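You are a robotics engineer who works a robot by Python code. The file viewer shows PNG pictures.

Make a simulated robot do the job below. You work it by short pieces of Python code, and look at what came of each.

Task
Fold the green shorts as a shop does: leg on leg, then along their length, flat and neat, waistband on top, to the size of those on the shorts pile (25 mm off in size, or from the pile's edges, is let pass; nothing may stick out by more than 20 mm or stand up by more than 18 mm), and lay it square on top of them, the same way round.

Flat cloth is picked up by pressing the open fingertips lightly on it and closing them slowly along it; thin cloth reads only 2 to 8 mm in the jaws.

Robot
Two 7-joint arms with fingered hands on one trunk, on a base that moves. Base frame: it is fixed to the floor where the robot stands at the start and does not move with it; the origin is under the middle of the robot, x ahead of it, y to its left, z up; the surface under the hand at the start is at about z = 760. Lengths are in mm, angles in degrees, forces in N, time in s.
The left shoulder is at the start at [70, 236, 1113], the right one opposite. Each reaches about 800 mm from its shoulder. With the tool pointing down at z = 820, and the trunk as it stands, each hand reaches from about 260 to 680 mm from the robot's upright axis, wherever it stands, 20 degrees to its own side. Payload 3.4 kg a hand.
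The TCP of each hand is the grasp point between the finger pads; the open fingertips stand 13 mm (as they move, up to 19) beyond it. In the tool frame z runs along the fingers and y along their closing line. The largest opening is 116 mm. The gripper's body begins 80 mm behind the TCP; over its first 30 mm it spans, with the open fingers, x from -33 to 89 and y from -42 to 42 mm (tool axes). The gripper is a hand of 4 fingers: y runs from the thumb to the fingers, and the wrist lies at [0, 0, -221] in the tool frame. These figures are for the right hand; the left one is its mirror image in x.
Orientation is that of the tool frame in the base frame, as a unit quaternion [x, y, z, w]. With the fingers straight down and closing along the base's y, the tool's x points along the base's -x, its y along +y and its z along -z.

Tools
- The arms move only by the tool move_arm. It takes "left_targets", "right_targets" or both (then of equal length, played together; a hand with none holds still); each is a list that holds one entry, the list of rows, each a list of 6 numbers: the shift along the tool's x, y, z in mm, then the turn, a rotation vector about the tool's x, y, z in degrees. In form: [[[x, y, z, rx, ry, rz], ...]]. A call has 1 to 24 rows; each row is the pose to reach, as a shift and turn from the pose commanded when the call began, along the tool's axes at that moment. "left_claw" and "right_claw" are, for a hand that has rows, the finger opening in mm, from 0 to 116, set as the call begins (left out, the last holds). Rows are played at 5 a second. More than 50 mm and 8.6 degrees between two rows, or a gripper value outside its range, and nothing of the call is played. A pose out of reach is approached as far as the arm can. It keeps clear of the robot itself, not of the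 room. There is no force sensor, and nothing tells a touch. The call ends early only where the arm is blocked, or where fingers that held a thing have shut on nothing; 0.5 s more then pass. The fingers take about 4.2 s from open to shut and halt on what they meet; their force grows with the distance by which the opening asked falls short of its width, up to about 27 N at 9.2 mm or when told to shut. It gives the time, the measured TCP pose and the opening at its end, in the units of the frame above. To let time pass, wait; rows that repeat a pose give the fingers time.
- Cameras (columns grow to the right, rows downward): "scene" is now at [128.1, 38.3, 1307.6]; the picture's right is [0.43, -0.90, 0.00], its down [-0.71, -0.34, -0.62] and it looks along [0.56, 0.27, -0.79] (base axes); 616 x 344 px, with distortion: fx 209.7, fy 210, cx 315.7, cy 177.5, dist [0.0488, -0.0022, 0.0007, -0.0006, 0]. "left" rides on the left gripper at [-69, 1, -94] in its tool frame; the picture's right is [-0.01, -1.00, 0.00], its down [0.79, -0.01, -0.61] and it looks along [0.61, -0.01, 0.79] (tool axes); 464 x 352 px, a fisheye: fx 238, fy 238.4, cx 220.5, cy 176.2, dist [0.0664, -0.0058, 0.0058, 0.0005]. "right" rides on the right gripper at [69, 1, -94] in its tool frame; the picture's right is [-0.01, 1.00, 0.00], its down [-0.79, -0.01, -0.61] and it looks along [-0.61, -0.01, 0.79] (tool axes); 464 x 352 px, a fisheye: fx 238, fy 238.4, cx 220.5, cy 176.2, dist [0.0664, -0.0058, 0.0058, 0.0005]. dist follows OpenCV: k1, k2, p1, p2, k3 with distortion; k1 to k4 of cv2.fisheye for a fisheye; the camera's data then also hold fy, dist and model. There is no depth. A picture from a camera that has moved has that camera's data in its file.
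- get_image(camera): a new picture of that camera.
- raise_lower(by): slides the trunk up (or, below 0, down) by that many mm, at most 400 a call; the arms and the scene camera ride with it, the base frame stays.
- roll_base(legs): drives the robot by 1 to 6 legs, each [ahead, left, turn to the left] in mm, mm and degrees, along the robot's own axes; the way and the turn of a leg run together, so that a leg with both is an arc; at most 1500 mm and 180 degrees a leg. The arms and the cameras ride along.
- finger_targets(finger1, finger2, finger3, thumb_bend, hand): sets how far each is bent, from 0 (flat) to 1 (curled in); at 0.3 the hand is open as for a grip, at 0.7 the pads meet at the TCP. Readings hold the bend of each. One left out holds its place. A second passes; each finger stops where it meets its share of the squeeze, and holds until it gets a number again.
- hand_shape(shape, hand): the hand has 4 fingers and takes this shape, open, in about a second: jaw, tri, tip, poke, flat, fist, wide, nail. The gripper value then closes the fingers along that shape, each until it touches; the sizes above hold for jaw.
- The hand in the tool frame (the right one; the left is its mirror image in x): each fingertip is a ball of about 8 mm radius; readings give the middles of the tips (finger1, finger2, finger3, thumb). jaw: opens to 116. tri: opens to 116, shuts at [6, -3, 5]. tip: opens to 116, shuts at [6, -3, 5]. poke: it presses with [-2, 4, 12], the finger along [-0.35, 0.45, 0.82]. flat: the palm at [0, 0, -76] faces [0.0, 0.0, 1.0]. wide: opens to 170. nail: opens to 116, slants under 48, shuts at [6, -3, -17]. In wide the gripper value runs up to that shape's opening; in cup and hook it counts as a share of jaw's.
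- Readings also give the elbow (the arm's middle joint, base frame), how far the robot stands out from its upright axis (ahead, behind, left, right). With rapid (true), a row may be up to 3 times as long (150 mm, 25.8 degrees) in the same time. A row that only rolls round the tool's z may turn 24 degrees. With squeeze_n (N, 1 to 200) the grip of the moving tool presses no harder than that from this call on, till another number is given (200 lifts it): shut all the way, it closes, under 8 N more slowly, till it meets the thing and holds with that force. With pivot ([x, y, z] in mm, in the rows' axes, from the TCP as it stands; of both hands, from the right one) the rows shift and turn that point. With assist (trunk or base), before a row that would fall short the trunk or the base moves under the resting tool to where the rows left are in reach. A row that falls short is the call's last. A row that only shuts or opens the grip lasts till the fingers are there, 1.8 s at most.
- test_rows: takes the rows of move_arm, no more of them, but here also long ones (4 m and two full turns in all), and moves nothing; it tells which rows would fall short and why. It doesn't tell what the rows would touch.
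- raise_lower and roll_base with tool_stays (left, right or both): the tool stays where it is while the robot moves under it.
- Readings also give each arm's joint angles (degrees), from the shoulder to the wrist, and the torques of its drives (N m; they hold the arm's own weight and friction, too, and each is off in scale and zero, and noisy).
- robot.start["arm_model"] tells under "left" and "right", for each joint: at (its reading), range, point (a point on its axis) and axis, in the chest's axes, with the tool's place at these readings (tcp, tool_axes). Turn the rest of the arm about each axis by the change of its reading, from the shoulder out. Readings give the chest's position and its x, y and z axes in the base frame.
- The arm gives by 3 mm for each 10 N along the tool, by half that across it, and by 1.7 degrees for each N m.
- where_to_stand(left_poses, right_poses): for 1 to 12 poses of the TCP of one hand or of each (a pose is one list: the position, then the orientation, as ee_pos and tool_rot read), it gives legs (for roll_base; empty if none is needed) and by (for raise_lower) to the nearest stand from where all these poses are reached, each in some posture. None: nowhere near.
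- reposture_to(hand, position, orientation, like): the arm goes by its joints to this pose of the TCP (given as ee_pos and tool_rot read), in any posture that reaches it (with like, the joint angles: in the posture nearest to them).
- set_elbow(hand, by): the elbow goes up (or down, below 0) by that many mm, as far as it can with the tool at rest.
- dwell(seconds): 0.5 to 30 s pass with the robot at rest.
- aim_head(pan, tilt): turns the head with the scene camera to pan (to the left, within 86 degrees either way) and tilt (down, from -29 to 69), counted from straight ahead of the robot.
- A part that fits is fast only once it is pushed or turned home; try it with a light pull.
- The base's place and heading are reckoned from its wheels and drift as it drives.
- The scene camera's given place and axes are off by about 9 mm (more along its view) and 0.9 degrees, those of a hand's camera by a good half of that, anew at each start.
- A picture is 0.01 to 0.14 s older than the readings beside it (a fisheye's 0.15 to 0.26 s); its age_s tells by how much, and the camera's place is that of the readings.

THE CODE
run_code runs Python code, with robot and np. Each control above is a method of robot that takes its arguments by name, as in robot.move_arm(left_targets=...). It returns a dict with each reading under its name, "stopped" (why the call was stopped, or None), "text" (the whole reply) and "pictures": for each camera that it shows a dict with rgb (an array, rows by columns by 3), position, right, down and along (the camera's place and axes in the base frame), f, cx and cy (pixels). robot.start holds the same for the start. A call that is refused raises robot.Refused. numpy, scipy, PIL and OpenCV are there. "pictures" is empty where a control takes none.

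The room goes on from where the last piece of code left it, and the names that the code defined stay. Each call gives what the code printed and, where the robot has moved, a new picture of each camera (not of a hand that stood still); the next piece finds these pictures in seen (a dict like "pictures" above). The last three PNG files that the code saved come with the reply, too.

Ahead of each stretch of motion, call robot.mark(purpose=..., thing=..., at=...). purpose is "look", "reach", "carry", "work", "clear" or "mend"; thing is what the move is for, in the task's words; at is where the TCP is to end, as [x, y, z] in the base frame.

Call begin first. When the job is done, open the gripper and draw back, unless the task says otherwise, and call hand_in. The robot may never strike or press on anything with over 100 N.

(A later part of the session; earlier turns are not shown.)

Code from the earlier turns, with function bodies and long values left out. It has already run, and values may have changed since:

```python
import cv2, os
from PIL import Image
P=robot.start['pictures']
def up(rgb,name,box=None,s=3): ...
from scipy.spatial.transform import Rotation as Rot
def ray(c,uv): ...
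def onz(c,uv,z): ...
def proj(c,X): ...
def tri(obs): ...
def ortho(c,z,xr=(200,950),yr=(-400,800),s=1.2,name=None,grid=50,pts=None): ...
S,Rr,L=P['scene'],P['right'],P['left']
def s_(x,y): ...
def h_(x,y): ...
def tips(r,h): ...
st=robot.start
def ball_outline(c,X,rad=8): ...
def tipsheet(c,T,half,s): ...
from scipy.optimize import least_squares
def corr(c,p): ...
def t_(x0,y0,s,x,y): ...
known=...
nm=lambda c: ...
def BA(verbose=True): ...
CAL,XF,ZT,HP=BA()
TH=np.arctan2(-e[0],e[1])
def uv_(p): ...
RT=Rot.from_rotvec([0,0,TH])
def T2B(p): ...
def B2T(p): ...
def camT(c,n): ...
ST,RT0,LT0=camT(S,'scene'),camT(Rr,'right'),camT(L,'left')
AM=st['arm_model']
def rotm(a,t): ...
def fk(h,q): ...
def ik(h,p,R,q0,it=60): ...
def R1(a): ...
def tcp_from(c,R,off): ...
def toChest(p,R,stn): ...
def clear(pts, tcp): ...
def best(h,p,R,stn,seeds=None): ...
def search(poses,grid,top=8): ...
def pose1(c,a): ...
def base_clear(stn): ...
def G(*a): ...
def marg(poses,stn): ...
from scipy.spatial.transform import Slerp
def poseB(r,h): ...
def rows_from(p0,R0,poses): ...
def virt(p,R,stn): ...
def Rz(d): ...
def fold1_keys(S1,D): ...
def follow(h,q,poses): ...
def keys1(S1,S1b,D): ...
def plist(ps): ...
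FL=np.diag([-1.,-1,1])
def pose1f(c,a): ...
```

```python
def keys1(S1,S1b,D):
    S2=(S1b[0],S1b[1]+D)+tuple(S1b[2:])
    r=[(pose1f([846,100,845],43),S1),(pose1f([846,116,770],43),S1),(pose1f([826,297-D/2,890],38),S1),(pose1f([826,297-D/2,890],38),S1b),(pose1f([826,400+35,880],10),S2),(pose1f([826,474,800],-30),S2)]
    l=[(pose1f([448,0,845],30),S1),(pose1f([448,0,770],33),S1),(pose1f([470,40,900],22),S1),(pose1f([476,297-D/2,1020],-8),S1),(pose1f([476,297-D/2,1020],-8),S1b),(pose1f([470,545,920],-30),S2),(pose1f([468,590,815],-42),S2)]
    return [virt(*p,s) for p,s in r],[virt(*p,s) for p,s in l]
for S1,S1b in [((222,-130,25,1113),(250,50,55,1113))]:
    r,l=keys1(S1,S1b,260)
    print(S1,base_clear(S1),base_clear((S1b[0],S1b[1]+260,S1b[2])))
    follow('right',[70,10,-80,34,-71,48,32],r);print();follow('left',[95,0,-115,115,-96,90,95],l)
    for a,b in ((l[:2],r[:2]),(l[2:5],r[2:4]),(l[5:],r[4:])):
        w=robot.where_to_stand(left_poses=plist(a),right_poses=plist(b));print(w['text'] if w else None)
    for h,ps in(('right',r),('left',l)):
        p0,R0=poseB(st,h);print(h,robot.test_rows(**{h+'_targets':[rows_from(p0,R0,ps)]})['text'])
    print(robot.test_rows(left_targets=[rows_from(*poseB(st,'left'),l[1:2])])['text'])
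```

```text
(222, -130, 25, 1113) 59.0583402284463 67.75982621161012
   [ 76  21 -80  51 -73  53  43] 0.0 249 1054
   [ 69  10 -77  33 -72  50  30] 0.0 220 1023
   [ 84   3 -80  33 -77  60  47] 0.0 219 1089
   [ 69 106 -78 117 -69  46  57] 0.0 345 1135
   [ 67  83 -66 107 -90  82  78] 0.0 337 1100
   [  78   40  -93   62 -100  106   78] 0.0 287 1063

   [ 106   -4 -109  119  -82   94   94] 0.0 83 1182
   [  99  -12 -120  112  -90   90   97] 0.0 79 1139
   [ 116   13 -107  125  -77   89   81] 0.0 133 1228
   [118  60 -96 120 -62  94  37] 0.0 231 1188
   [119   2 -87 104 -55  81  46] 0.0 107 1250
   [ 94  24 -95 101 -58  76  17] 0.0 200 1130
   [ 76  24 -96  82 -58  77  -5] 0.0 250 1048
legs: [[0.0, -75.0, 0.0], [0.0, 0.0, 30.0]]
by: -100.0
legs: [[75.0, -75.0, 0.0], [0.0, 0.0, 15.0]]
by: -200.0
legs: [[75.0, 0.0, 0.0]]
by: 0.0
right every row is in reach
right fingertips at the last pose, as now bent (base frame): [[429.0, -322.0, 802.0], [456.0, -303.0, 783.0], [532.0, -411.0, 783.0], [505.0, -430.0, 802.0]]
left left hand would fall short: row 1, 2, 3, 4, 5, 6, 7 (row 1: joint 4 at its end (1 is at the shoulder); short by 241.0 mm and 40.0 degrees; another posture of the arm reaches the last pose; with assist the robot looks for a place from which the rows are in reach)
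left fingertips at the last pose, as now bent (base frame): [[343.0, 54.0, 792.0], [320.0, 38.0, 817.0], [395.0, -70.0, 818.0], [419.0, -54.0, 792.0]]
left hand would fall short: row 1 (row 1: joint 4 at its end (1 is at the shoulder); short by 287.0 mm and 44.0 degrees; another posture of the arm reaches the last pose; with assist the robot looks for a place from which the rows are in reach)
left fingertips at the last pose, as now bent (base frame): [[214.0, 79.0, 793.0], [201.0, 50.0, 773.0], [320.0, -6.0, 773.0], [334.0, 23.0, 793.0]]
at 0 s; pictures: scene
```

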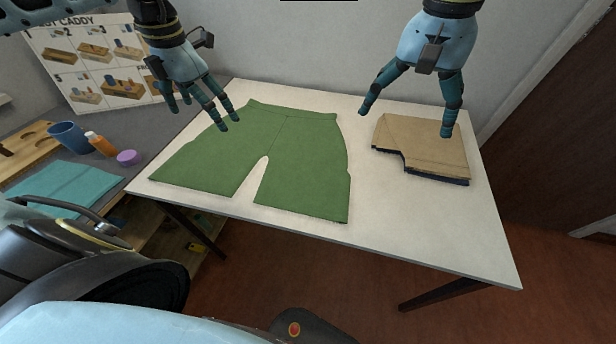

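```python
for i,p in enumerate(l):
    t=robot.test_rows(left_targets=[rows_from(*poseB(st,'left'),[p])])['text'].split('\n')[0]
    w=robot.where_to_stand(left_poses=plist([p]))
    print(i,p[0].round(),t[-150:-60],'|',w and (w['legs'],w['by']))
for i,p in enumerate(r):
    w=robot.where_to_stand(right_poses=plist([p]));print(i,p[0].round(),w and (w['legs'],w['by']))
```

```text
0 [268.  35. 861.] 241.0 mm and 40.0 degrees; another posture of the arm reaches the last pose; with assist t | ([], 0.0)
1 [267.  35. 787.] 287.0 mm and 44.0 degrees; another posture of the arm reaches the last pose; with assist t | ([], 0.0)
2 [305.  64. 914.]  66.0 mm and 12.0 degrees; another posture of the arm reaches the last pose; with assist t | ([], 0.0)
3 [ 367.  182. 1025.]  | ([], 0.0)
4 [ 244. -105. 1025.] 158.0 mm and 10.0 degrees; another posture of the arm reaches the last pose; with assist t | ([], 0.0)
5 [338. -32. 917.] and 11.0 degrees; the last pose is in reach with the trunk moved by 50.0 mm; with assist t | ([], 100.0)
6 [373.  -5. 808.] 121.0 mm and 14.0 degrees; another posture of the arm reaches the last pose; with assist t | ([[0.0, -75.0, 0.0]], 0.0)
0 [669. -46. 863.] ([[75.0, 0.0, 0.0]], -100.0)
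1 [676. -31. 788.] ([[150.0, 0.0, 0.0]], 0.0)
2 [680.  25. 908.] ([[150.0, 0.0, 0.0]], 0.0)
3 [ 437. -397.  908.] ([], 0.0)
4 [ 450. -388.  891.] ([], 0.0)
5 [ 484. -364.  797.] ([[75.0, 0.0, 0.0]], 0.0)
at 0 s; pictures: scene
```

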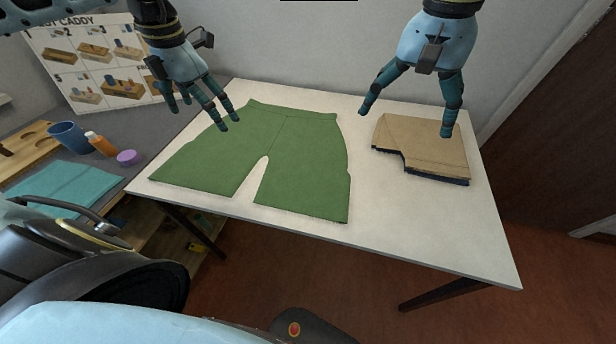

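```python
def leg_to(r,stn):
    x,y,hd=r['robot x, y, heading'];tgt=T2B([stn[0],stn[1],0])[:2];th=stn[2]+np.degrees(TH)-hd
    d=Rz(-hd-th/2)[:2,:2]@(tgt-[x,y]);k=np.sinc(np.radians(th/2)/np.pi)
    return [float(d[0]/k),float(d[1]/k),float(th)]
def stance(r):
    x,y,hd=r['robot x, y, heading'];p=B2T([x,y,0]);return (round(p[0],1),round(p[1],1),round(hd-np.degrees(TH),2),r['chest position'][2])
S1=(222,-130,25,1113)
robot.mark(purpose='reach',thing='green shorts, right side edge',at=list(map(float,T2B([846,100,845]))))
lg=leg_to(st,S1);print(lg)
cur=robot.roll_base(legs=[lg]);print(cur['text']);print(stance(cur))
```

```text
[208.3970164832762, -158.97595205912157, 36.57609453536407]
time_s: 2.8
left_ee_pos: [302.4, 480.6, 1022.8]
left_tool_rot: [-0.314, 0.949, -0.001, -0.001]
left_width: 115.9
left_shape: jaw
left_bend: [0.3, 0.3, 0.3, 0.3]
left_fingertips: [[-18.3, 66.4, 5.4], [19.6, 66.1, 5.4], [19.3, -65.5, 4.5], [-18.7, -66.0, 4.8]]
left_joint angles: [5.6, 107.4, 7.6, 108.4, -69.2, 96.7, -70.1]
left_joint torques: [6.59, 9.04, 6.12, -0.79, -0.02, -0.34, -0.05]
left_elbow: [22.0, 366.0, 1200.0]
right_ee_pos: [607.6, 216.9, 1091.5]
right_tool_rot: [-0.315, 0.949, -0.001, -0.001]
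right_width: 115.9
right_shape: jaw
right_bend: [0.3, 0.3, 0.3, 0.3]
right_fingertips: [[19.5, 65.7, 5.2], [-18.2, 65.0, 4.8], [-19.6, -66.4, 5.0], [19.4, -65.5, 5.2]]
right_joint angles: [131.3, 1.1, -112.6, 65.1, -44.3, 91.6, 146.0]
right_joint torques: [11.27, 2.64, 3.72, -3.61, 0.04, 0.08, -0.03]
right_elbow: [601.0, -89.0, 1285.0]
trunk travel left (down, up): [-619.0, 321.0]
robot x, y, heading: [245.1, -89.1, 36.8]
stands out: [520.0, 260.0, 570.0, 300.0]
chest position: [246.5, -82.9, 1112.6]
chest axes: [[0.8024, 0.5968, -0.002], [-0.5968, 0.8024, -0.0018], [0.0005, 0.0026, 1.0]]
head pan, tilt: [25.6, 51.7]
(np.float64(222.2), np.float64(-136.5), np.float64(25.22), 1112.6)
at 3 s; pictures: scene, right, left
```

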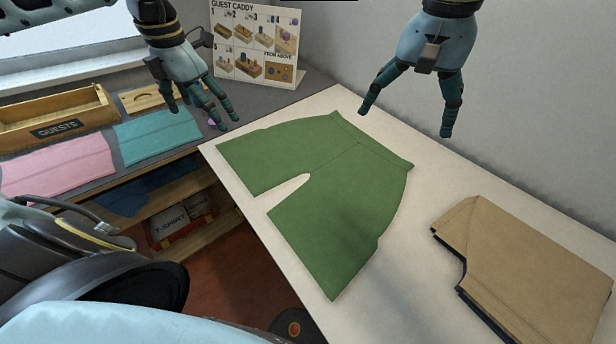

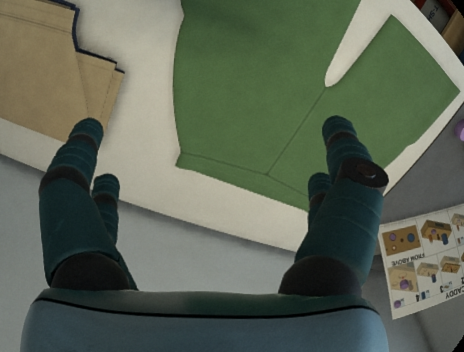

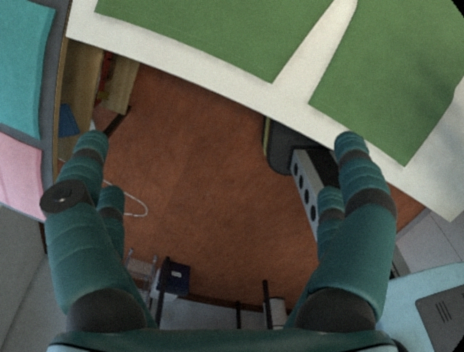

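```python
from scipy.ndimage import map_coordinates, gaussian_filter
from scipy.sparse import lil_matrix
DR=np.zeros(3)   # drift of the reckoned frame: shift u,v and turn (deg) about the robot
def camTd(c,n,cal=None,dr=None,piv=None):
    c=corr(c,(cal or CAL)[n]);dr=DR if dr is None else dr;piv=PIV if piv is None else piv
    Q=Rz(dr[2])
    for k in('position','right','down','along'): c[k]=RTm.T@c[k]
    c['position']=Q@(c['position']-piv)+piv+[dr[0],dr[1],0]
    for k in('right','down','along'): c[k]=Q@c[k]
    return c
RTm=RT.as_matrix()
PIV=np.array([*stance(cur)[:2],0.])
FT={k:B2T(v)[:2] for k,v in XF.items()}
FT.update(inR=np.array([540,274.]),inL=np.array([540,319.]),wbR=np.array([848,100.]),wbL=np.array([850,499.]),topR=np.array([879,165.]),topL=np.array([879,435.]))
SEG=[('tab_nr','tab_nl','t'),('tab_nl','tab_fl','t'),('tab_fl','tab_fr','t'),('tab_fr','tab_nr','t'),
('hemR_out','hemR_in','c'),('hemR_in','inR','c'),('inL','hemL_in','c'),('hemL_in','hemL_out','c'),('hemL_out','notchL','c'),('wbL','waistL','c'),('topL','topR','c'),('waistR','wbR','c'),('notchR','hemR_out','c')]
def is_green(c): return (c[...,1]>1.15*c[...,0])&(c[...,1]>1.25*c[...,2])
def is_tab(c): return (c.min(-1)>105)&(c.max(-1)-c.min(-1)<45)&(c[...,0]>=c[...,2]-6)
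def edge_pts(c,A,B,kind,n=30,W=6):
    img=c['rgb'].astype(float);out=[]
    d=(B-A)/np.linalg.norm(B-A);nin=np.array([d[1],-d[0],0]) # inward
    for t in np.linspace(.08,.92,n):
        X=A+(B-A)*t;q=proj(c,[X,X+d,X+nin]);p=q[0]
        if not(W+3<p[0]<img.shape[1]-W-4 and W+3<p[1]<img.shape[0]-W-4): continue
        e=q[1]-p;e/=np.linalg.norm(e);m=np.array([-e[1],e[0]]);m*=np.sign(m@(q[2]-p))
        s=np.arange(-W,W+.01,.25)
        pr=np.mean([np.stack([map_coordinates(img[...,k],[p[1]+s*m[1]+o*e[1],p[0]+s*m[0]+o*e[0]],order=1) for k in range(3)],1) for o in(-1,0,1)],0)
        g=np.gradient(gaussian_filter(pr.sum(1),2))*(1 if kind=='t' else -1)
        i=np.argmax(g[8:-8])+8
        if i in(8,len(s)-9) or g[i]<3: continue
        ins,outs=pr[min(i+10,len(s)-1)],pr[max(i-10,0)]
        if kind=='c' and not(is_green(ins) and is_tab(outs)): continue
        if kind=='t' and not(is_tab(ins) and not is_green(outs) and not (outs[1]>1.35*outs[0])): continue
        w=np.maximum(g[i-4:i+5]-.5*g[i],0);out.append(p+m*(w@s[i-4:i+5])/w.sum())
    return np.array(out).reshape(-1,2)
VIEWS=[(n,P[n],0) for n in P]+[(n,seen[n],1) for n in seen]
PIVS=[np.zeros(3),PIV.copy()];DRS=[np.zeros(3),np.zeros(3)]
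def edgeBA(W=6,show=False):
    global CAL,ZT,FT,DRS
    keys=sorted({k for s in SEG for k in s[:2]});obs=[]
    for vi,(n,c,e) in enumerate(VIEWS):
        cc=camTd(c,n,CAL,DRS[e],PIVS[e])
        for si,(a,b,kd) in enumerate(SEG):
            z=ZT+(1.5 if kd=='c' else 0);A=np.r_[FT[a],z];B=np.r_[FT[b],z]
            p=edge_pts(cc,A,B,kd,int(np.clip(np.linalg.norm(A-B)/20,4,24)),W)
            if len(p)>=2: obs.append((vi,si,p))
    ne=len(DRS)-1
    x0=np.r_[CAL['scene'],CAL['right'],CAL['left'],ZT,np.ravel(DRS[1:]),np.concatenate([FT[k] for k in keys])]
    def un(x):
        return {'scene':x[:6],'right':x[6:12],'left':x[12:18]},x[18],[np.zeros(3)]+list(x[19:19+3*ne].reshape(-1,3)),{k:x[19+3*ne+2*i:21+3*ne+2*i] for i,k in enumerate(keys)}
    def res(x):
        cal,zt,drs,F=un(x);r=[]
        cs=[camTd(c,n,cal,drs[e],PIVS[e]) for n,c,e in VIEWS]
        for vi,si,p in obs:
            a,b,kd=SEG[si];z=zt+(1.5 if kd=='c' else 0);c=cs[vi]
            nn=np.cross(np.r_[F[a],z]-c['position'],np.r_[F[b],z]-c['position']);nn/=np.linalg.norm(nn)
            r+=list(ray(c,p)@nn*c['f']/.3/np.sqrt(max(1,len(p)/4)))
        for n,c,Xk,uv,s in known: r+=list((proj(corr(c,cal[n]),Xk)[0]-uv)/s)
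        for k in keys: r+=list((F[k]-FT[k])/8)
        a,b,c_,d=[F[k] for k in('tab_nr','tab_nl','tab_fl','tab_fr')]
        r+=list((a+c_-b-d)/.3);r.append((b-a)@(d-a)/1080/.3)
        r+=list(x[0:6]/[5,5,8,.6,.6,.6])+list(x[6:12]/[3,3,4,.35,.35,.35])+list(x[12:18]/[3,3,4,.35,.35,.35])+[(zt-760)/8]+list(np.ravel(np.array(drs[1:])/[8,8,1]))
        return np.array(r)
    o=least_squares(res,x0,loss='soft_l1',f_scale=1.,max_nfev=25)
    sd=np.sqrt(np.diag(np.linalg.inv(o.jac.T@o.jac)))
    CAL,ZT,DRS,F=un(o.x);FT.update(F)
    print('cost',round(o.cost,1),len(o.fun),'ZT',round(ZT,1),'+-',sd[18].round(1),'drift',np.round(DRS[1:],2));print(o.x[:18].reshape(3,6).round(2))
    if show:
        ims=[]
        for vi,(n,c,e) in enumerate(VIEWS):
            im=cv2.resize(c['rgb'],None,fx=1.3,fy=1.3)
            for v,si,p in obs:
                if v==vi:
                    for q in p: cv2.circle(im,tuple(((q+.5)*1.3-.5).round().astype(int)),1,(255,0,0),-1)
            ims.append(np.pad(im,((0,460-im.shape[0]),(0,0),(0,0))))
        Image.fromarray(np.vstack([np.hstack(ims[:3]),np.hstack(ims[3:6])])).save('a.png')
print(list(P),list(seen))
edgeBA(8);edgeBA(5,True);DR=DRS[-1]
print({k:v.round(1).tolist() for k,v in FT.items()})
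ortho(camTd(seen['scene'],'scene'),761,(330,1000),(-450,700),1.3,'b.png');ortho(camTd(seen['right'],'right'),761,(330,1000),(-450,700),1.3,'c.png')
```

```text
['scene', 'right', 'left'] ['scene', 'right', 'left']
cost 57.4 673 ZT 759.0 +- 1.1 drift [[ 0.14 -0.6  -0.13]]
[[ 9.39  0.01  3.37 -0.75  0.06 -0.37]
 [ 5.65  2.88 -6.36 -0.43  0.4  -0.07]
 [ 1.58 -4.91 -4.52 -0.3  -0.56  0.03]]
cost 50.3 683 ZT 758.6 +- 1.0 drift [[ 0.14 -0.54 -0.14]]
[[ 9.64  0.07  3.24 -0.74  0.04 -0.4 ]
 [ 5.39  2.8  -6.3  -0.46  0.44 -0.09]
 [ 1.38 -4.93 -4.49 -0.29 -0.54 -0.01]]
{'hemR_out': [404.2, -22.4], 'hemR_in': [402.9, 262.8], 'hemL_in': [402.8, 331.6], 'crotch': [593.8, 295.5], 'waistL': [896.9, 504.5], 'tab_nr': [354.9, -429.1], 'tab_fr': [1054.3, -428.1], 'pile_fl': [910.9, -89.1], 'pile_fr': [909.6, -362.7], 'pile_nl': [643.3, -171.0], 'pile_nr': [637.1, -359.3], 'pile_ll': [718.2, -55.1], 'notchR': [574.4, -6.7], 'notchL': [574.4, 601.7], 'tab_nl': [353.3, 657.0], 'tab_fl': [1052.7, 657.9], 'hemL_out': [402.6, 619.2], 'waistR': [890.9, 98.2], 'inR': [539.7, 276.9], 'inL': [539.9, 317.8], 'wbR': [848.0, 98.2], 'wbL': [849.9, 500.8], 'topR': [884.8, 165.0], 'topL': [884.3, 435.0]}
at 3 s; pictures: b.png, c.png
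```

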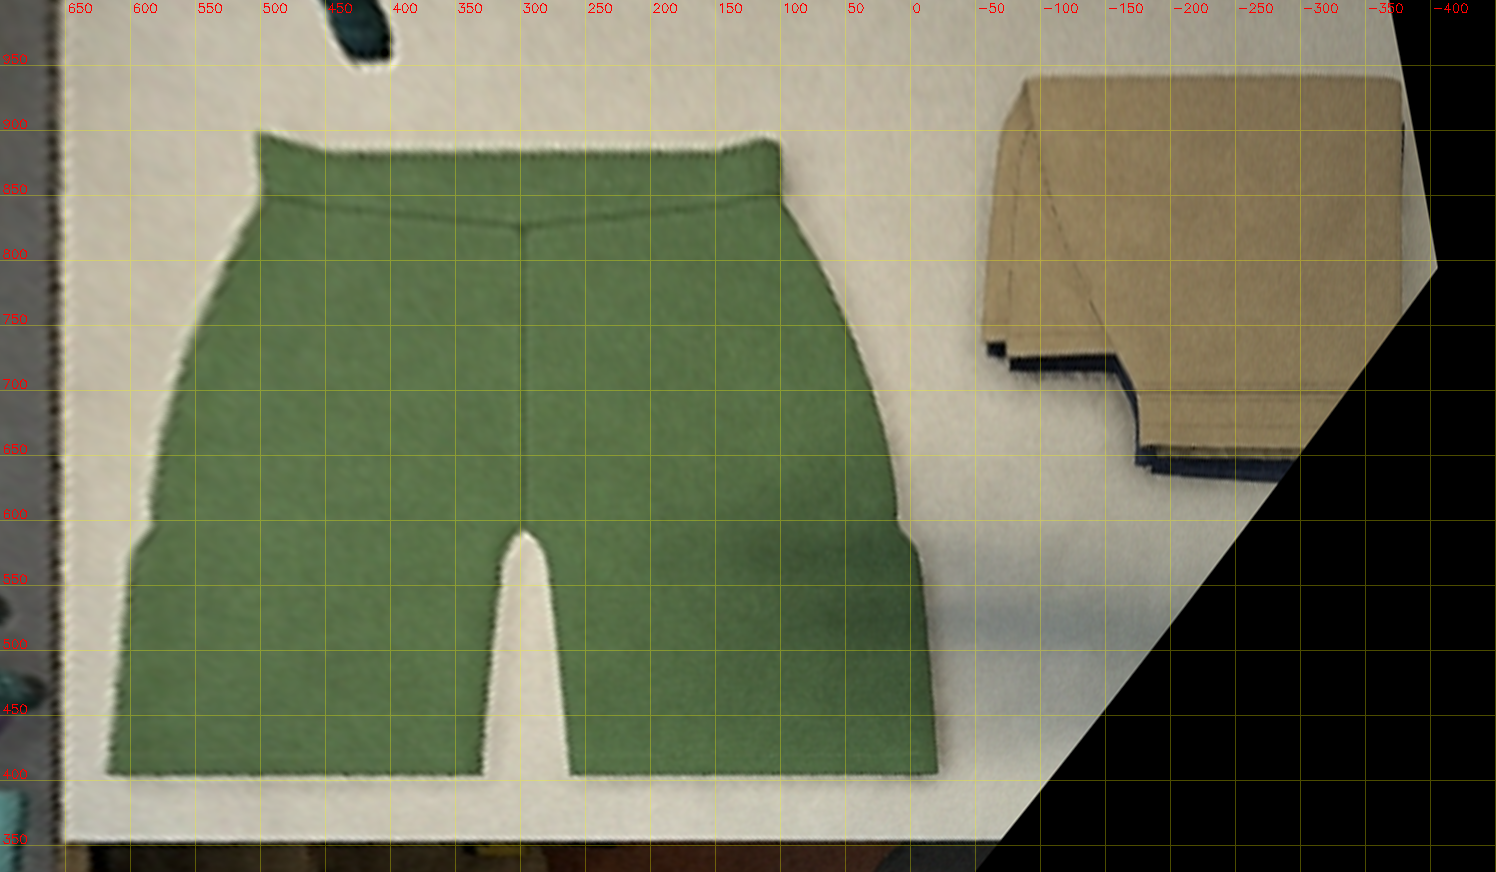

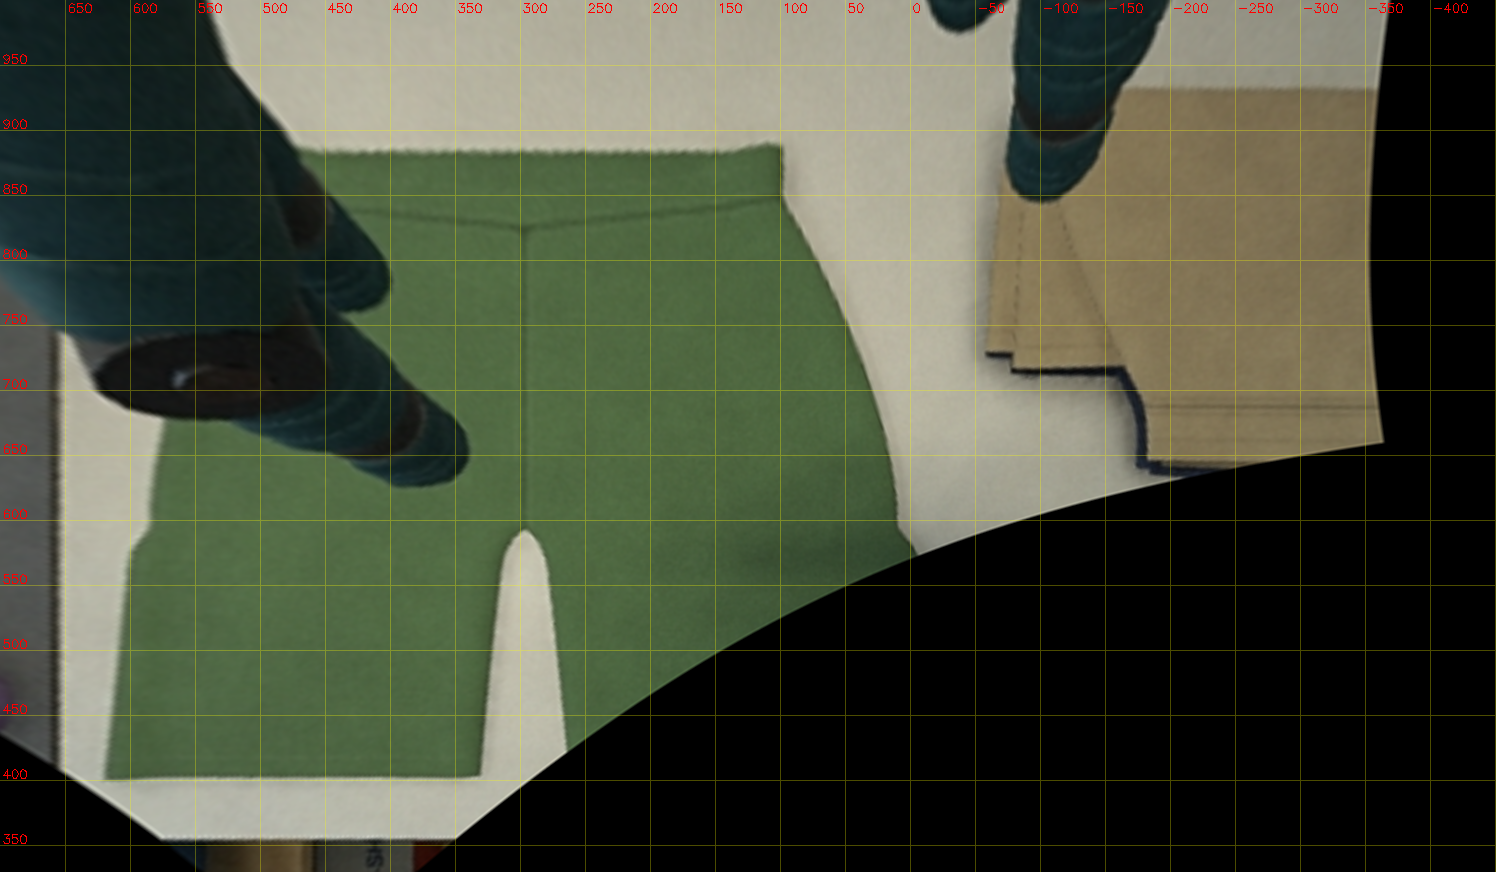

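```python
def toB(p,R):
    Q=Rz(DR[2]);return RTm@(Q.T@(np.array(p,float)-[DR[0],DR[1],0]-PIV)+PIV),RTm@Q.T@R
def toT(p,R):
    Q=Rz(DR[2]);return Q@(RTm.T@p-PIV)+PIV+[DR[0],DR[1],0],Q@RTm.T@R
def poseT(r,h): return toT(*poseB(r,h))
def tipsT(r,h):
    p,R=poseT(r,h);return p+np.array(r[h+'_fingertips'])@R.T
def chestT(r):
    return toT(np.array(r['chest position']),np.array(r['chest axes']).T)
print(np.array(cur['chest axes']), chestT(cur))
def chestT(r):
    return toT(np.array(r['chest position']),np.array(r['chest axes']))
def chestT(r):
    p=np.array(r['chest position']);return toT(p,Rz(r['robot x, y, heading'][2]))
def path(p0,R0,keys,n=None,step=32,ang=7.5,ease=True):
    # smooth path through key poses; returns n poses
    from scipy.interpolate import PchipInterpolator as PI
    Ps=np.array([p0]+[k[0] for k in keys]);Rs=Rot.from_matrix([R0]+[k[1] for k in keys])
    d=np.maximum(np.linalg.norm(np.diff(Ps,axis=0),axis=1)/step,np.degrees((Rs[:-1].inv()*Rs[1:]).magnitude())/ang)+1e-3
    s=np.r_[0,np.cumsum(d)]
    if n is None: return int(np.ceil(s[-1]*(1.12 if ease else 1)))+ (1 if ease else 0)
    t=np.arange(1,n+1)/n
    if ease:
        v=np.minimum(1,np.minimum((np.arange(n)+1)/2.,(n-np.arange(n))/2.5));t=np.cumsum(v)/v.sum()
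    t=np.minimum(t*s[-1],s[-1]);f=PI(s,Ps);g=Slerp(s,Rs)
    return [(f(x),g(x).as_matrix()) for x in t]
CMD={}
def sync(r,hands=('left','right')):
    for h in hands: CMD[h]=poseT(r,h)
def report(r,hands=('left','right')):
    print('t',r['time_s'],'stopped',r['stopped'],'stance',np.round(stance(r),1))
    for h in hands:
        p,R=poseT(r,h);print(h,'tcp',p.round(1),'err',(p-CMD[h][0]).round(1),'rot err',np.degrees(Rot.from_matrix(R@CMD[h][1].T).as_rotvec()).round(1),'w',r[h+'_width'],'q',np.round(r[h+'_joint angles']).astype(int).tolist())
        print('   tips',tipsT(r,h).round(1).tolist(),'local',r[h+'_fingertips'],'bend',r[h+'_bend'])
def play(poses,test=False,**kw):
    global cur
    a={h+'_targets':[rows_from(*CMD[h],ps)] for h,ps in poses.items()}
    t=robot.test_rows(**a)['text']
    if test or 'fall short' in t:
        print('TEST',t);return None
    cur=robot.move_arm(**a,**kw)
    for h,ps in poses.items(): CMD[h]=ps[-1]
    if cur['stopped'] or 'short' in cur['text']: print(cur['text'])
    report(cur,list(poses));return cur
def go(keys,n=None,step=32,ang=7.5,test=False,ease=True,**kw):
    n=n or max(path(*CMD[h],k,None,step,ang,ease) for h,k in keys.items())
    return play({h:path(*CMD[h],k,n,step,ang,ease) for h,k in keys.items()},test,**kw)
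def mark(purpose,thing,p): robot.mark(purpose=purpose,thing=thing,at=list(map(float,toB(p,np.eye(3))[0])))
sync(cur)
cp,cR=chestT(cur)
preL=pose1f([448,10,890],26)
qL,e,_=ik('left',cR.T@(preL[0]-cp),cR.T@preL[1],[106,-4,-109,119,-82,94,94],30);print(qL.round(),e)
q0=np.array(cur['left_joint angles'])
for t in np.linspace(0,1,9):
    p,R,pts,_=fk('left',q0+(qL-q0)*t);print((cR@p+cp).round(),(cR@pts[5]+cp).round(),(cR@pts[3]+cp).round(),round(clear(pts,p)))
go({'right':[pose1f([846,100,845],43)]},test=True,step=35)
print(CMD['right'][0],path(*CMD['right'],[pose1f([846,100,845],43)]))
```

```text
[[ 8.024e-01  5.968e-01 -2.000e-03]
 [-5.968e-01  8.024e-01 -1.800e-03]
 [ 5.000e-04  2.600e-03  1.000e+00]] (array([ 225.00769894, -131.22749855, 1112.6       ]), array([[ 0.90686569, -0.42143874,  0.00101752],
       [ 0.42143874,  0.90686569,  0.00244431],
       [-0.002     , -0.0018    ,  1.        ]]))
[ 119.    2. -107.  125.  -73.   88.   89.] 1.6054322167487223e-13
[ 392.  407. 1026.] [ 391.  407. 1248.] [  95.  353. 1201.] 321
[407. 376. 985.] [ 384.  419. 1201.] [  90.  366. 1139.] 334
[449. 314. 961.] [ 413.  396. 1164.] [ 120.  375. 1085.] 302
[492. 231. 960.] [ 462.  340. 1151.] [ 176.  378. 1053.] 268
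[516. 138. 972.] [ 505.  254. 1160.] [ 246.  370. 1049.] 242
[511.  53. 978.] [ 523.  150. 1177.] [ 316.  349. 1075.] 202
[486.  -4. 966.] [ 510.   47. 1180.] [ 372.  313. 1124.] 155
[459. -15. 935.] [ 479.  -33. 1154.] [ 405.  261. 1183.] 126
[448.  24. 906.] [ 448.  -73. 1105.] [ 414.  197. 1241.] 92
TEST every row is in reach
right fingertips at the last pose, as now bent (base frame): [[744.0, 253.0, 848.0], [738.0, 280.0, 874.0], [867.0, 307.0, 874.0], [873.0, 279.0, 848.0]]
[ 639.46018166   89.00508207 1091.5       ] 13
at 3 s; pictures: scene
```

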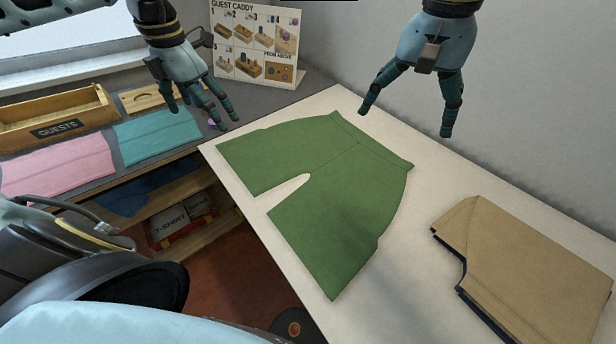

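```python
mark('reach','green shorts, right waistband corner',pose1f([850,114,770],43)[0])
go({'right':[pose1f([850,102,835],43)]},step=35,right_claw=46)
mark('reach','green shorts, right hem corner',pose1f([448,0,770],30)[0])
preL=pose1f([448,4,865],29)
qL,e,_=ik('left',cR.T@(preL[0]-cp),cR.T@preL[1],[106,-4,-109,119,-82,94,94],8);print(qL.round(),e)
pB,RB=toB(*preL)
cur=robot.reposture_to(hand='left',position=list(map(float,pB)),orientation=list(map(float,Rot.from_matrix(RB).as_quat())),like=list(map(float,qL)))
CMD['left']=preL;report(cur)
```

```text
t 6.6 stopped None stance [ 222.2 -136.5   25.2 1112.6]
right tcp [850.  109.  854.5] err [ 0.  -1.5  0.7] rot err [-0.   0.1  0.1] w 45.6 q [83, 21, -97, 51, -56, 46, 39]
   tips [[819.3, 97.9, 839.1], [818.6, 125.3, 864.9], [881.0, 125.6, 864.5], [880.8, 98.3, 838.3]] local [[18.6, 30.7, 3.8], [-19.0, 31.4, 3.6], [-19.0, -31.0, 3.9], [18.8, -30.8, 4.5]] bend [0.55, 0.55, 0.55, 0.54]
[ 108.   -1. -106.  122.  -80.   95.   93.] 3.100608648454121e-13
t 10.6 stopped None stance [ 222.3 -136.5   25.2 1113.1]
left tcp [447.4  16.5 880.9] err [-0.6 -0.3 -0.3] rot err [-0.1  0.3 -0.1] w 115.9 q [108, -1, -106, 122, -80, 96, 94]
   tips [[381.1, 35.2, 885.3], [381.2, 2.0, 867.0], [512.9, 1.7, 867.3], [513.5, 35.1, 885.4]] local [[-18.3, 66.4, 5.4], [19.6, 66.1, 5.4], [19.3, -65.5, 4.5], [-18.7, -66.0, 4.8]] bend [0.3, 0.3, 0.3, 0.3]
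right tcp [850.7 107.8 854.5] err [ 0.7 -2.6  0.7] rot err [0.  0.1 0.1] w 45.6 q [83, 21, -97, 51, -56, 46, 39]
   tips [[820.0, 96.8, 839.1], [819.3, 124.1, 864.9], [881.7, 124.4, 864.6], [881.5, 97.2, 838.3]] local [[18.6, 30.7, 3.8], [-19.0, 31.4, 3.6], [-19.0, -31.0, 3.9], [18.8, -30.8, 4.5]] bend [0.55, 0.55, 0.55, 0.54]
at 11 s; pictures: scene, right, left
```

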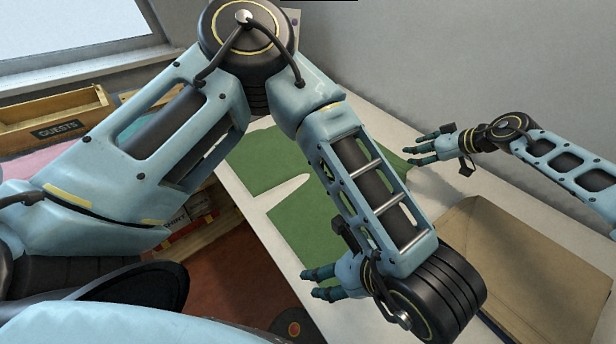

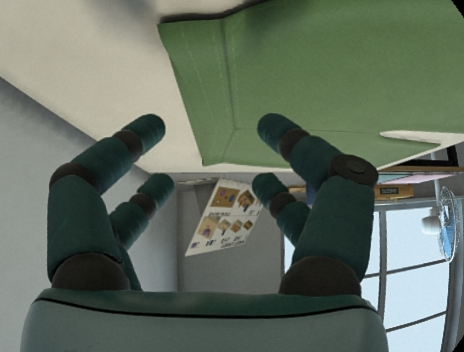

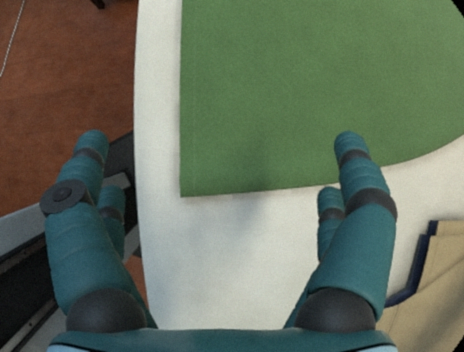

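```python
def cam(n): return camTd(seen[n],n)
def gam(a,g=.65): return (255*(np.asarray(a)/255.)**g).astype(np.uint8)
Image.fromarray(gam(Image.fromarray(seen['right']['rgb']).crop((120,0,340,190)).rotate(180).resize((1320,1140),Image.BICUBIC))).save('a.png')
print(cam('right')['position'])
a=ortho(cam('right'),761,(740,940),(50,250),3.5,grid=20);b=ortho(cam('left'),761,(340,540),(-80,120),3.5,grid=20)
Image.fromarray(np.hstack([a,b])).save('b.png')
v1=camTd(VIEWS[4][1],'right');v0=camTd(VIEWS[3][1],'scene')
print(tri([(cam('right'),(158.3,23.5)),(v1,proj(v1,[888.5,98.5,761])[0]),(v0,proj(v0,[892,99,761])[0])]))
print(tri([(cam('left'),(180.3,196.5)),(v0,proj(v0,[404.5,-22,761])[0]),(camTd(VIEWS[5][1],'left'),(404,166))]))
```

```text
[844.35208173 -14.2415248  879.96241236]
(array([882.20637846,  96.84157629, 768.81512334]), [1.9, 1.1, 1.2])
(array([404.12171668, -21.43857193, 759.7639004 ]), [1.4, 0.7, 0.8])
at 11 s; pictures: a.png, b.png
```

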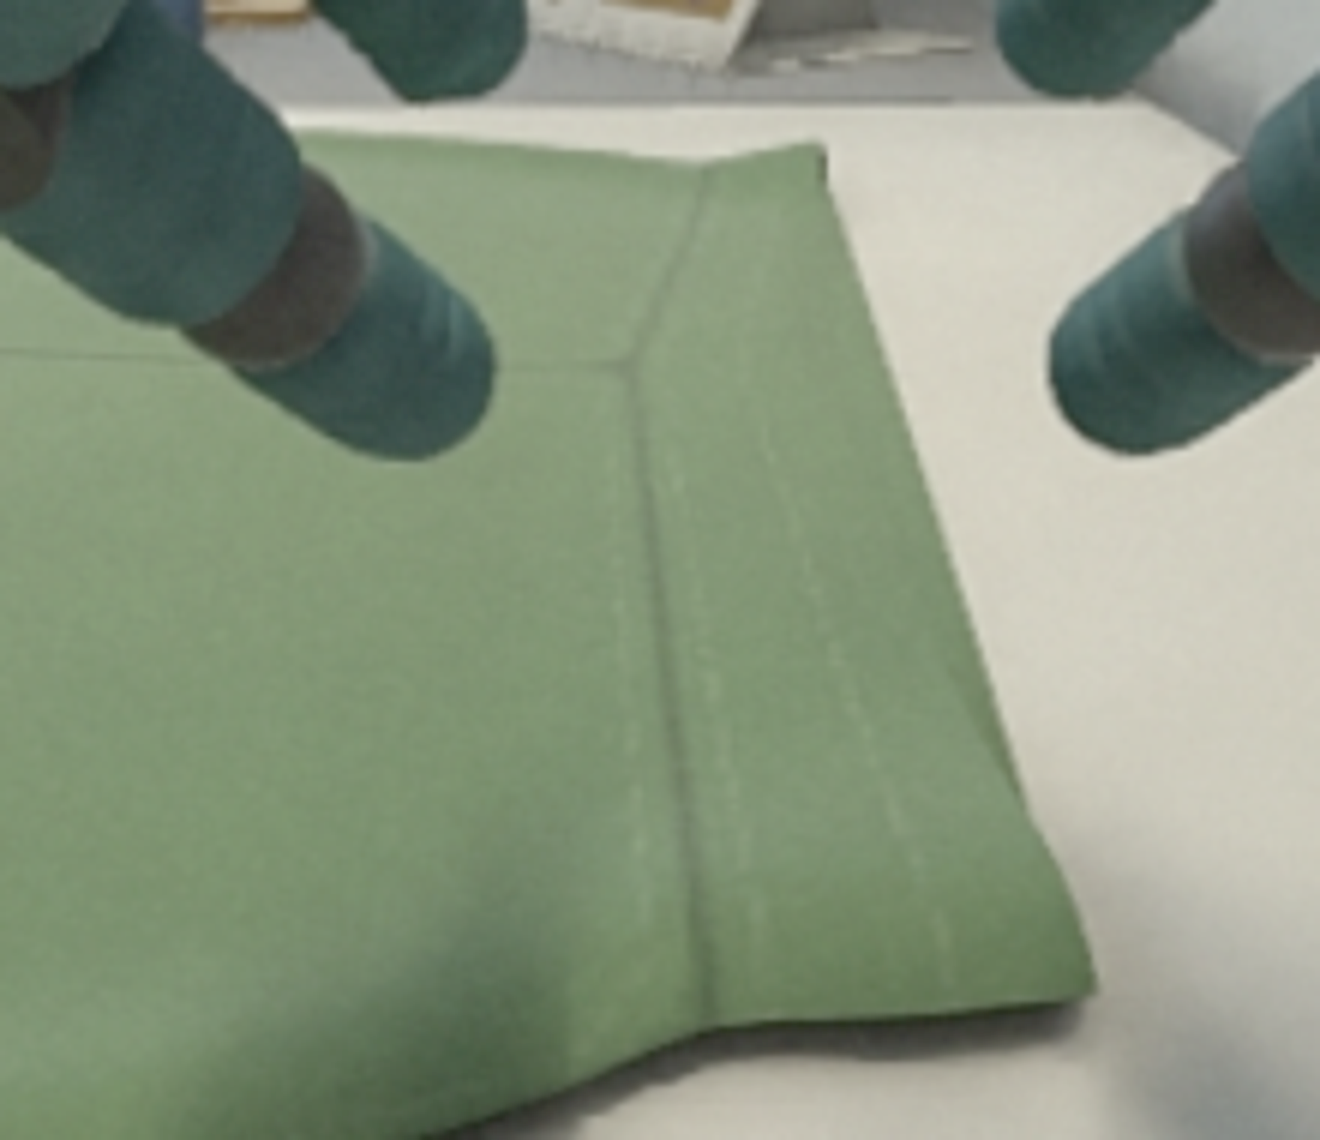

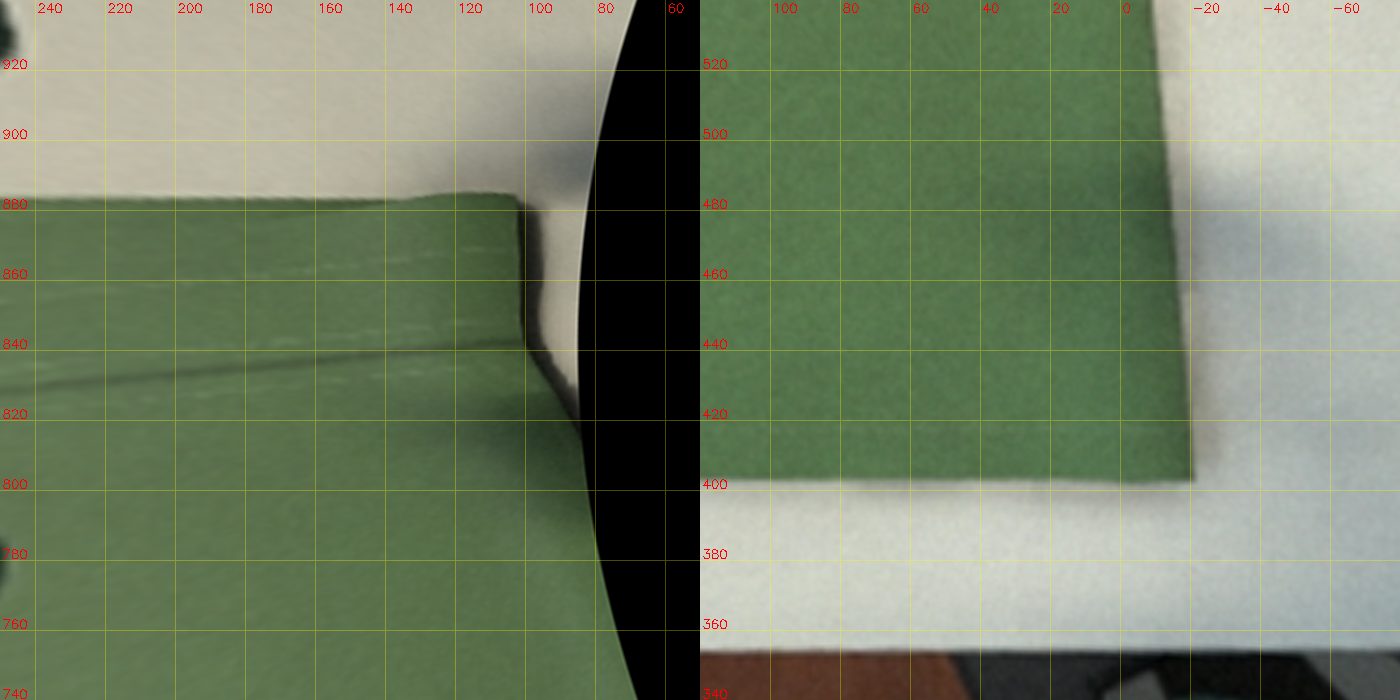

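```python
def bp(c,a,yaw=0):
    R=Rz(yaw)@R1(a)@FL;return tcp_from(c,R,[19,0,4.2]),R
sync(cur)
mark('reach','green shorts, right side seam corners',bp([843,113,769],43)[0])
go({'right':[bp([844,110,795],43),bp([843,113,769],43)],'left':[bp([447,-2,805],32),bp([447,-3,769],33)]},n=15,left_claw=46)
```

```text
t 14.2 stopped None stance [ 222.2 -136.5   25.2 1113.3]
right tcp [843.6 123.6 786.1] err [ 0.6 -0.5  1.1] rot err [ 0.1 -0.   0.1] w 45.6 q [75, 13, -95, 38, -55, 44, 30]
   tips [[812.9, 112.6, 770.6], [812.2, 139.9, 796.4], [874.6, 140.1, 796.2], [874.1, 113.4, 769.9]] local [[18.6, 30.7, 3.8], [-19.0, 31.4, 3.6], [-19.0, -31.0, 3.9], [18.5, -30.5, 4.9]] bend [0.54, 0.55, 0.55, 0.54]
left tcp [447.4  10.6 784.5] err [ 0.4 -0.1  1.6] rot err [ 0.1 -0.2 -0. ] w 46.0 q [98, -12, -120, 113, -90, 90, 98]
   tips [[416.5, 29.3, 791.0], [417.2, -3.4, 770.3], [479.4, -2.8, 770.3], [477.9, 29.1, 790.9]] local [[-19.3, 30.9, 4.7], [19.4, 30.3, 4.2], [19.0, -31.9, 4.7], [-19.0, -30.5, 4.8]] bend [0.54, 0.55, 0.54, 0.54]
at 14 s; pictures: scene, right, left
```

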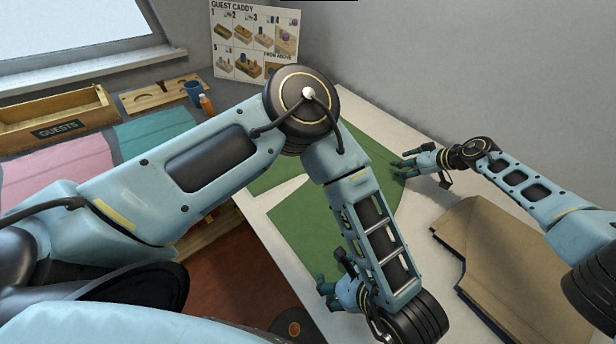

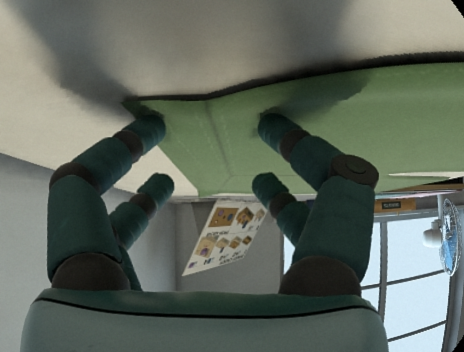

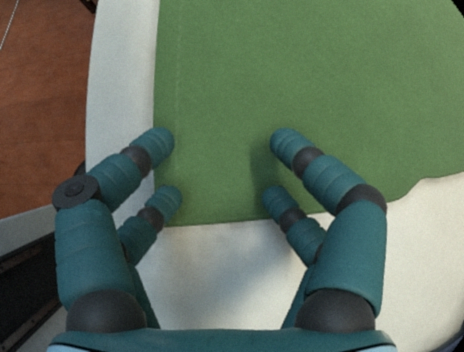

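```python
Image.fromarray(gam(Image.fromarray(seen['right']['rgb']).crop((90,50,370,210)).rotate(180).resize((1400,800),Image.BICUBIC))).save('a.png')
Image.fromarray(gam(Image.fromarray(seen['left']['rgb']).crop((100,110,380,270)).resize((1400,800),Image.BICUBIC))).save('b.png')
print(cur['left_joint torques'],cur['right_joint torques'])
```

```text
[9.04, 0.68, 4.18, 1.29, -0.11, -0.47, -0.06] [13.14, 0.13, 3.07, -0.01, 0.06, 0.06, 0.1]
at 14 s; pictures: a.png, b.png
```

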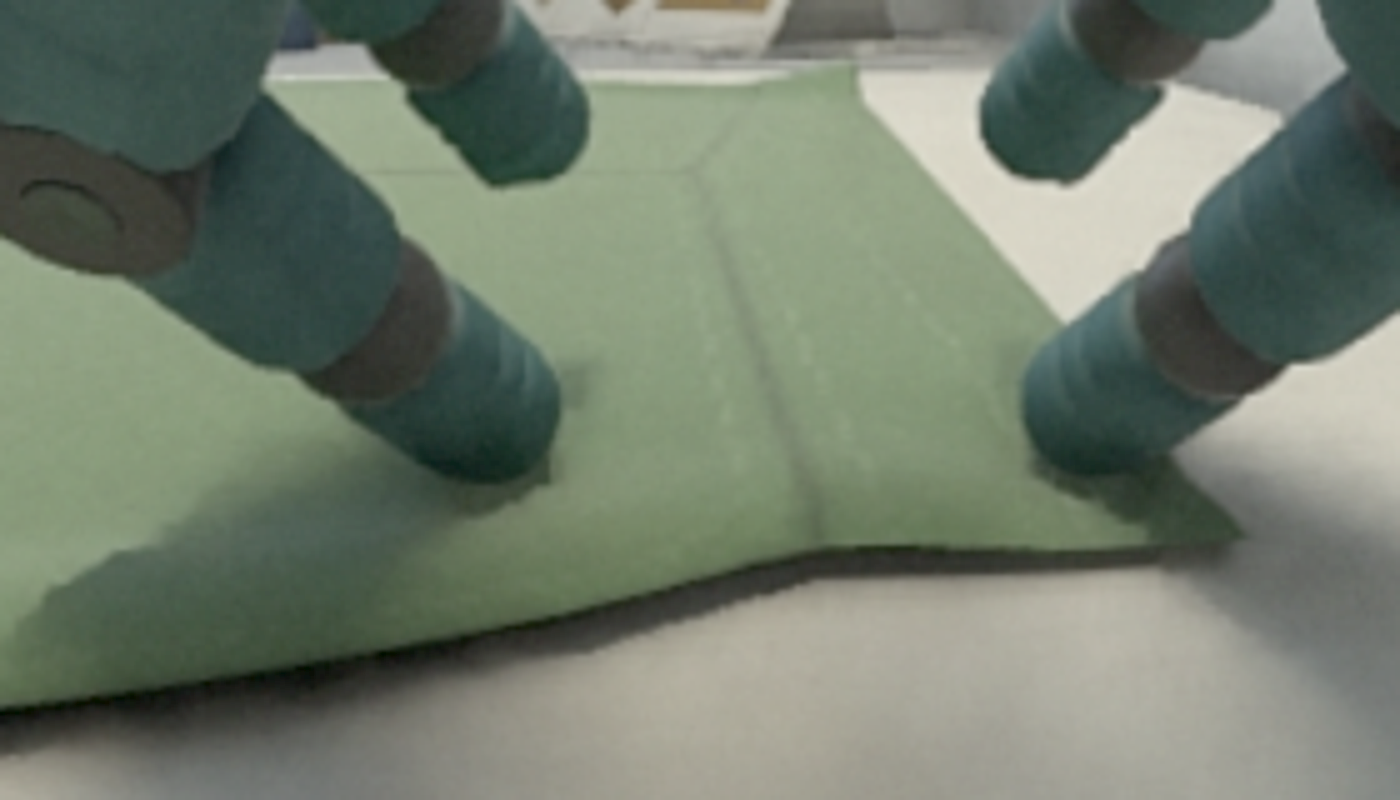

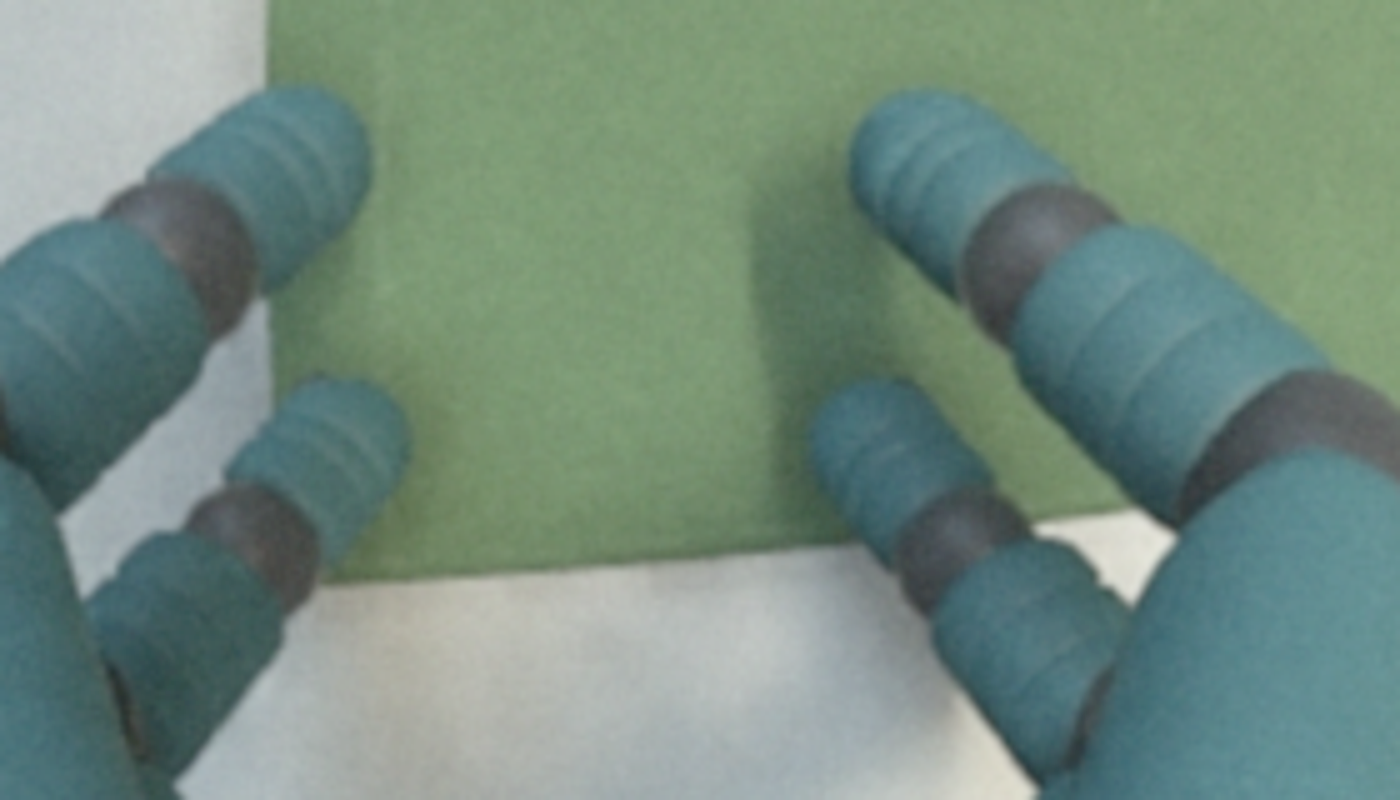

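```python
play({'right':[bp([843,113,766],43)],'left':[bp([447,-3,766],33)]})
print(cur['left_joint torques'],cur['right_joint torques'])
```

```text
t 14.8 stopped None stance [ 222.3 -136.5   25.2 1113.5]
right tcp [843.3 123.7 786. ] err [ 0.3 -0.3  4. ] rot err [ 0.2 -0.1  0.1] w 46.0 q [74, 12, -95, 38, -55, 44, 30]
   tips [[812.4, 112.7, 769.4], [811.8, 140.0, 796.3], [874.2, 140.3, 796.2], [874.3, 113.1, 768.7]] local [[19.3, 30.9, 4.5], [-19.0, 31.4, 3.6], [-19.0, -31.0, 3.9], [19.7, -31.0, 5.3]] bend [0.54, 0.55, 0.55, 0.54]
left tcp [447.5  10.8 783.9] err [0.5 0.1 4. ] rot err [ 0.1 -0.2  0.1] w 46.4 q [98, -12, -121, 113, -90, 90, 98]
   tips [[416.5, 29.4, 790.4], [416.2, -2.1, 769.4], [478.6, -2.4, 769.2], [477.9, 29.3, 790.4]] local [[-19.3, 30.9, 4.7], [18.6, 31.3, 5.0], [19.2, -31.1, 5.2], [-19.0, -30.5, 4.8]] bend [0.54, 0.55, 0.54, 0.54]
[6.02, -0.22, 3.02, 1.06, -0.11, -1.85, -0.02] [9.96, -0.42, 1.5, 0.18, -0.13, 0.48, 0.09]
at 15 s; pictures: scene
```

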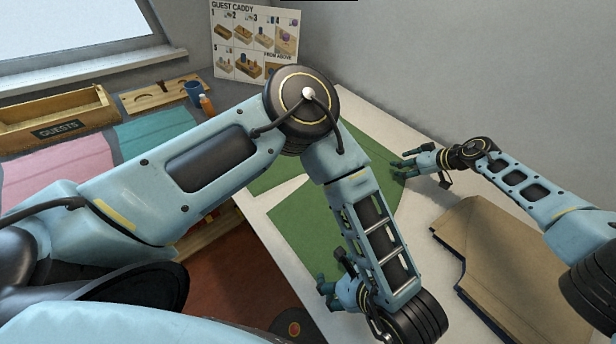

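```python
mark('reach','green shorts, right side seam corners',bp([825,113,768],43)[0])
sh=[min(18,2.5*(i+1)) for i in range(11)]
play({'right':[bp([843-s,113,767.8],43) for s in sh],'left':[bp([447+s,-3,767.8],33) for s in sh]},left_claw=0,right_claw=0)
```

```text
t 17.9 stopped None stance [ 222.2 -136.5   25.3 1113.2]
right tcp [824.6 124.9 786.2] err [-0.4  0.8  2.4] rot err [0.2 0.1 0. ] w 7.2 q [76, 17, -98, 48, -57, 39, 36]
   tips [[813.4, 113.5, 770.5], [819.1, 137.6, 800.2], [829.5, 137.7, 800.1], [831.7, 115.1, 770.6]] local [[19.0, 11.2, 3.7], [-18.9, 5.5, -1.5], [-18.9, -4.9, -1.3], [17.8, -7.1, 4.7]] bend [0.68, 0.73, 0.73, 0.72]
left tcp [465.1  10.2 784.5] err [ 0.1 -0.5  2.8] rot err [-0.1 -0.2  0. ] w 0.0 q [99, -12, -120, 110, -90, 90, 95]
   tips [[458.2, 29.5, 789.5], [438.5, -3.5, 770.3], [483.6, -2.8, 769.5], [469.5, 30.2, 789.1]] local [[-18.9, 6.9, 6.3], [19.1, 26.7, 4.4], [19.1, -18.4, 5.6], [-19.3, -4.4, 7.0]] bend [0.69, 0.57, 0.63, 0.7]
at 18 s; pictures: scene, right, left
```

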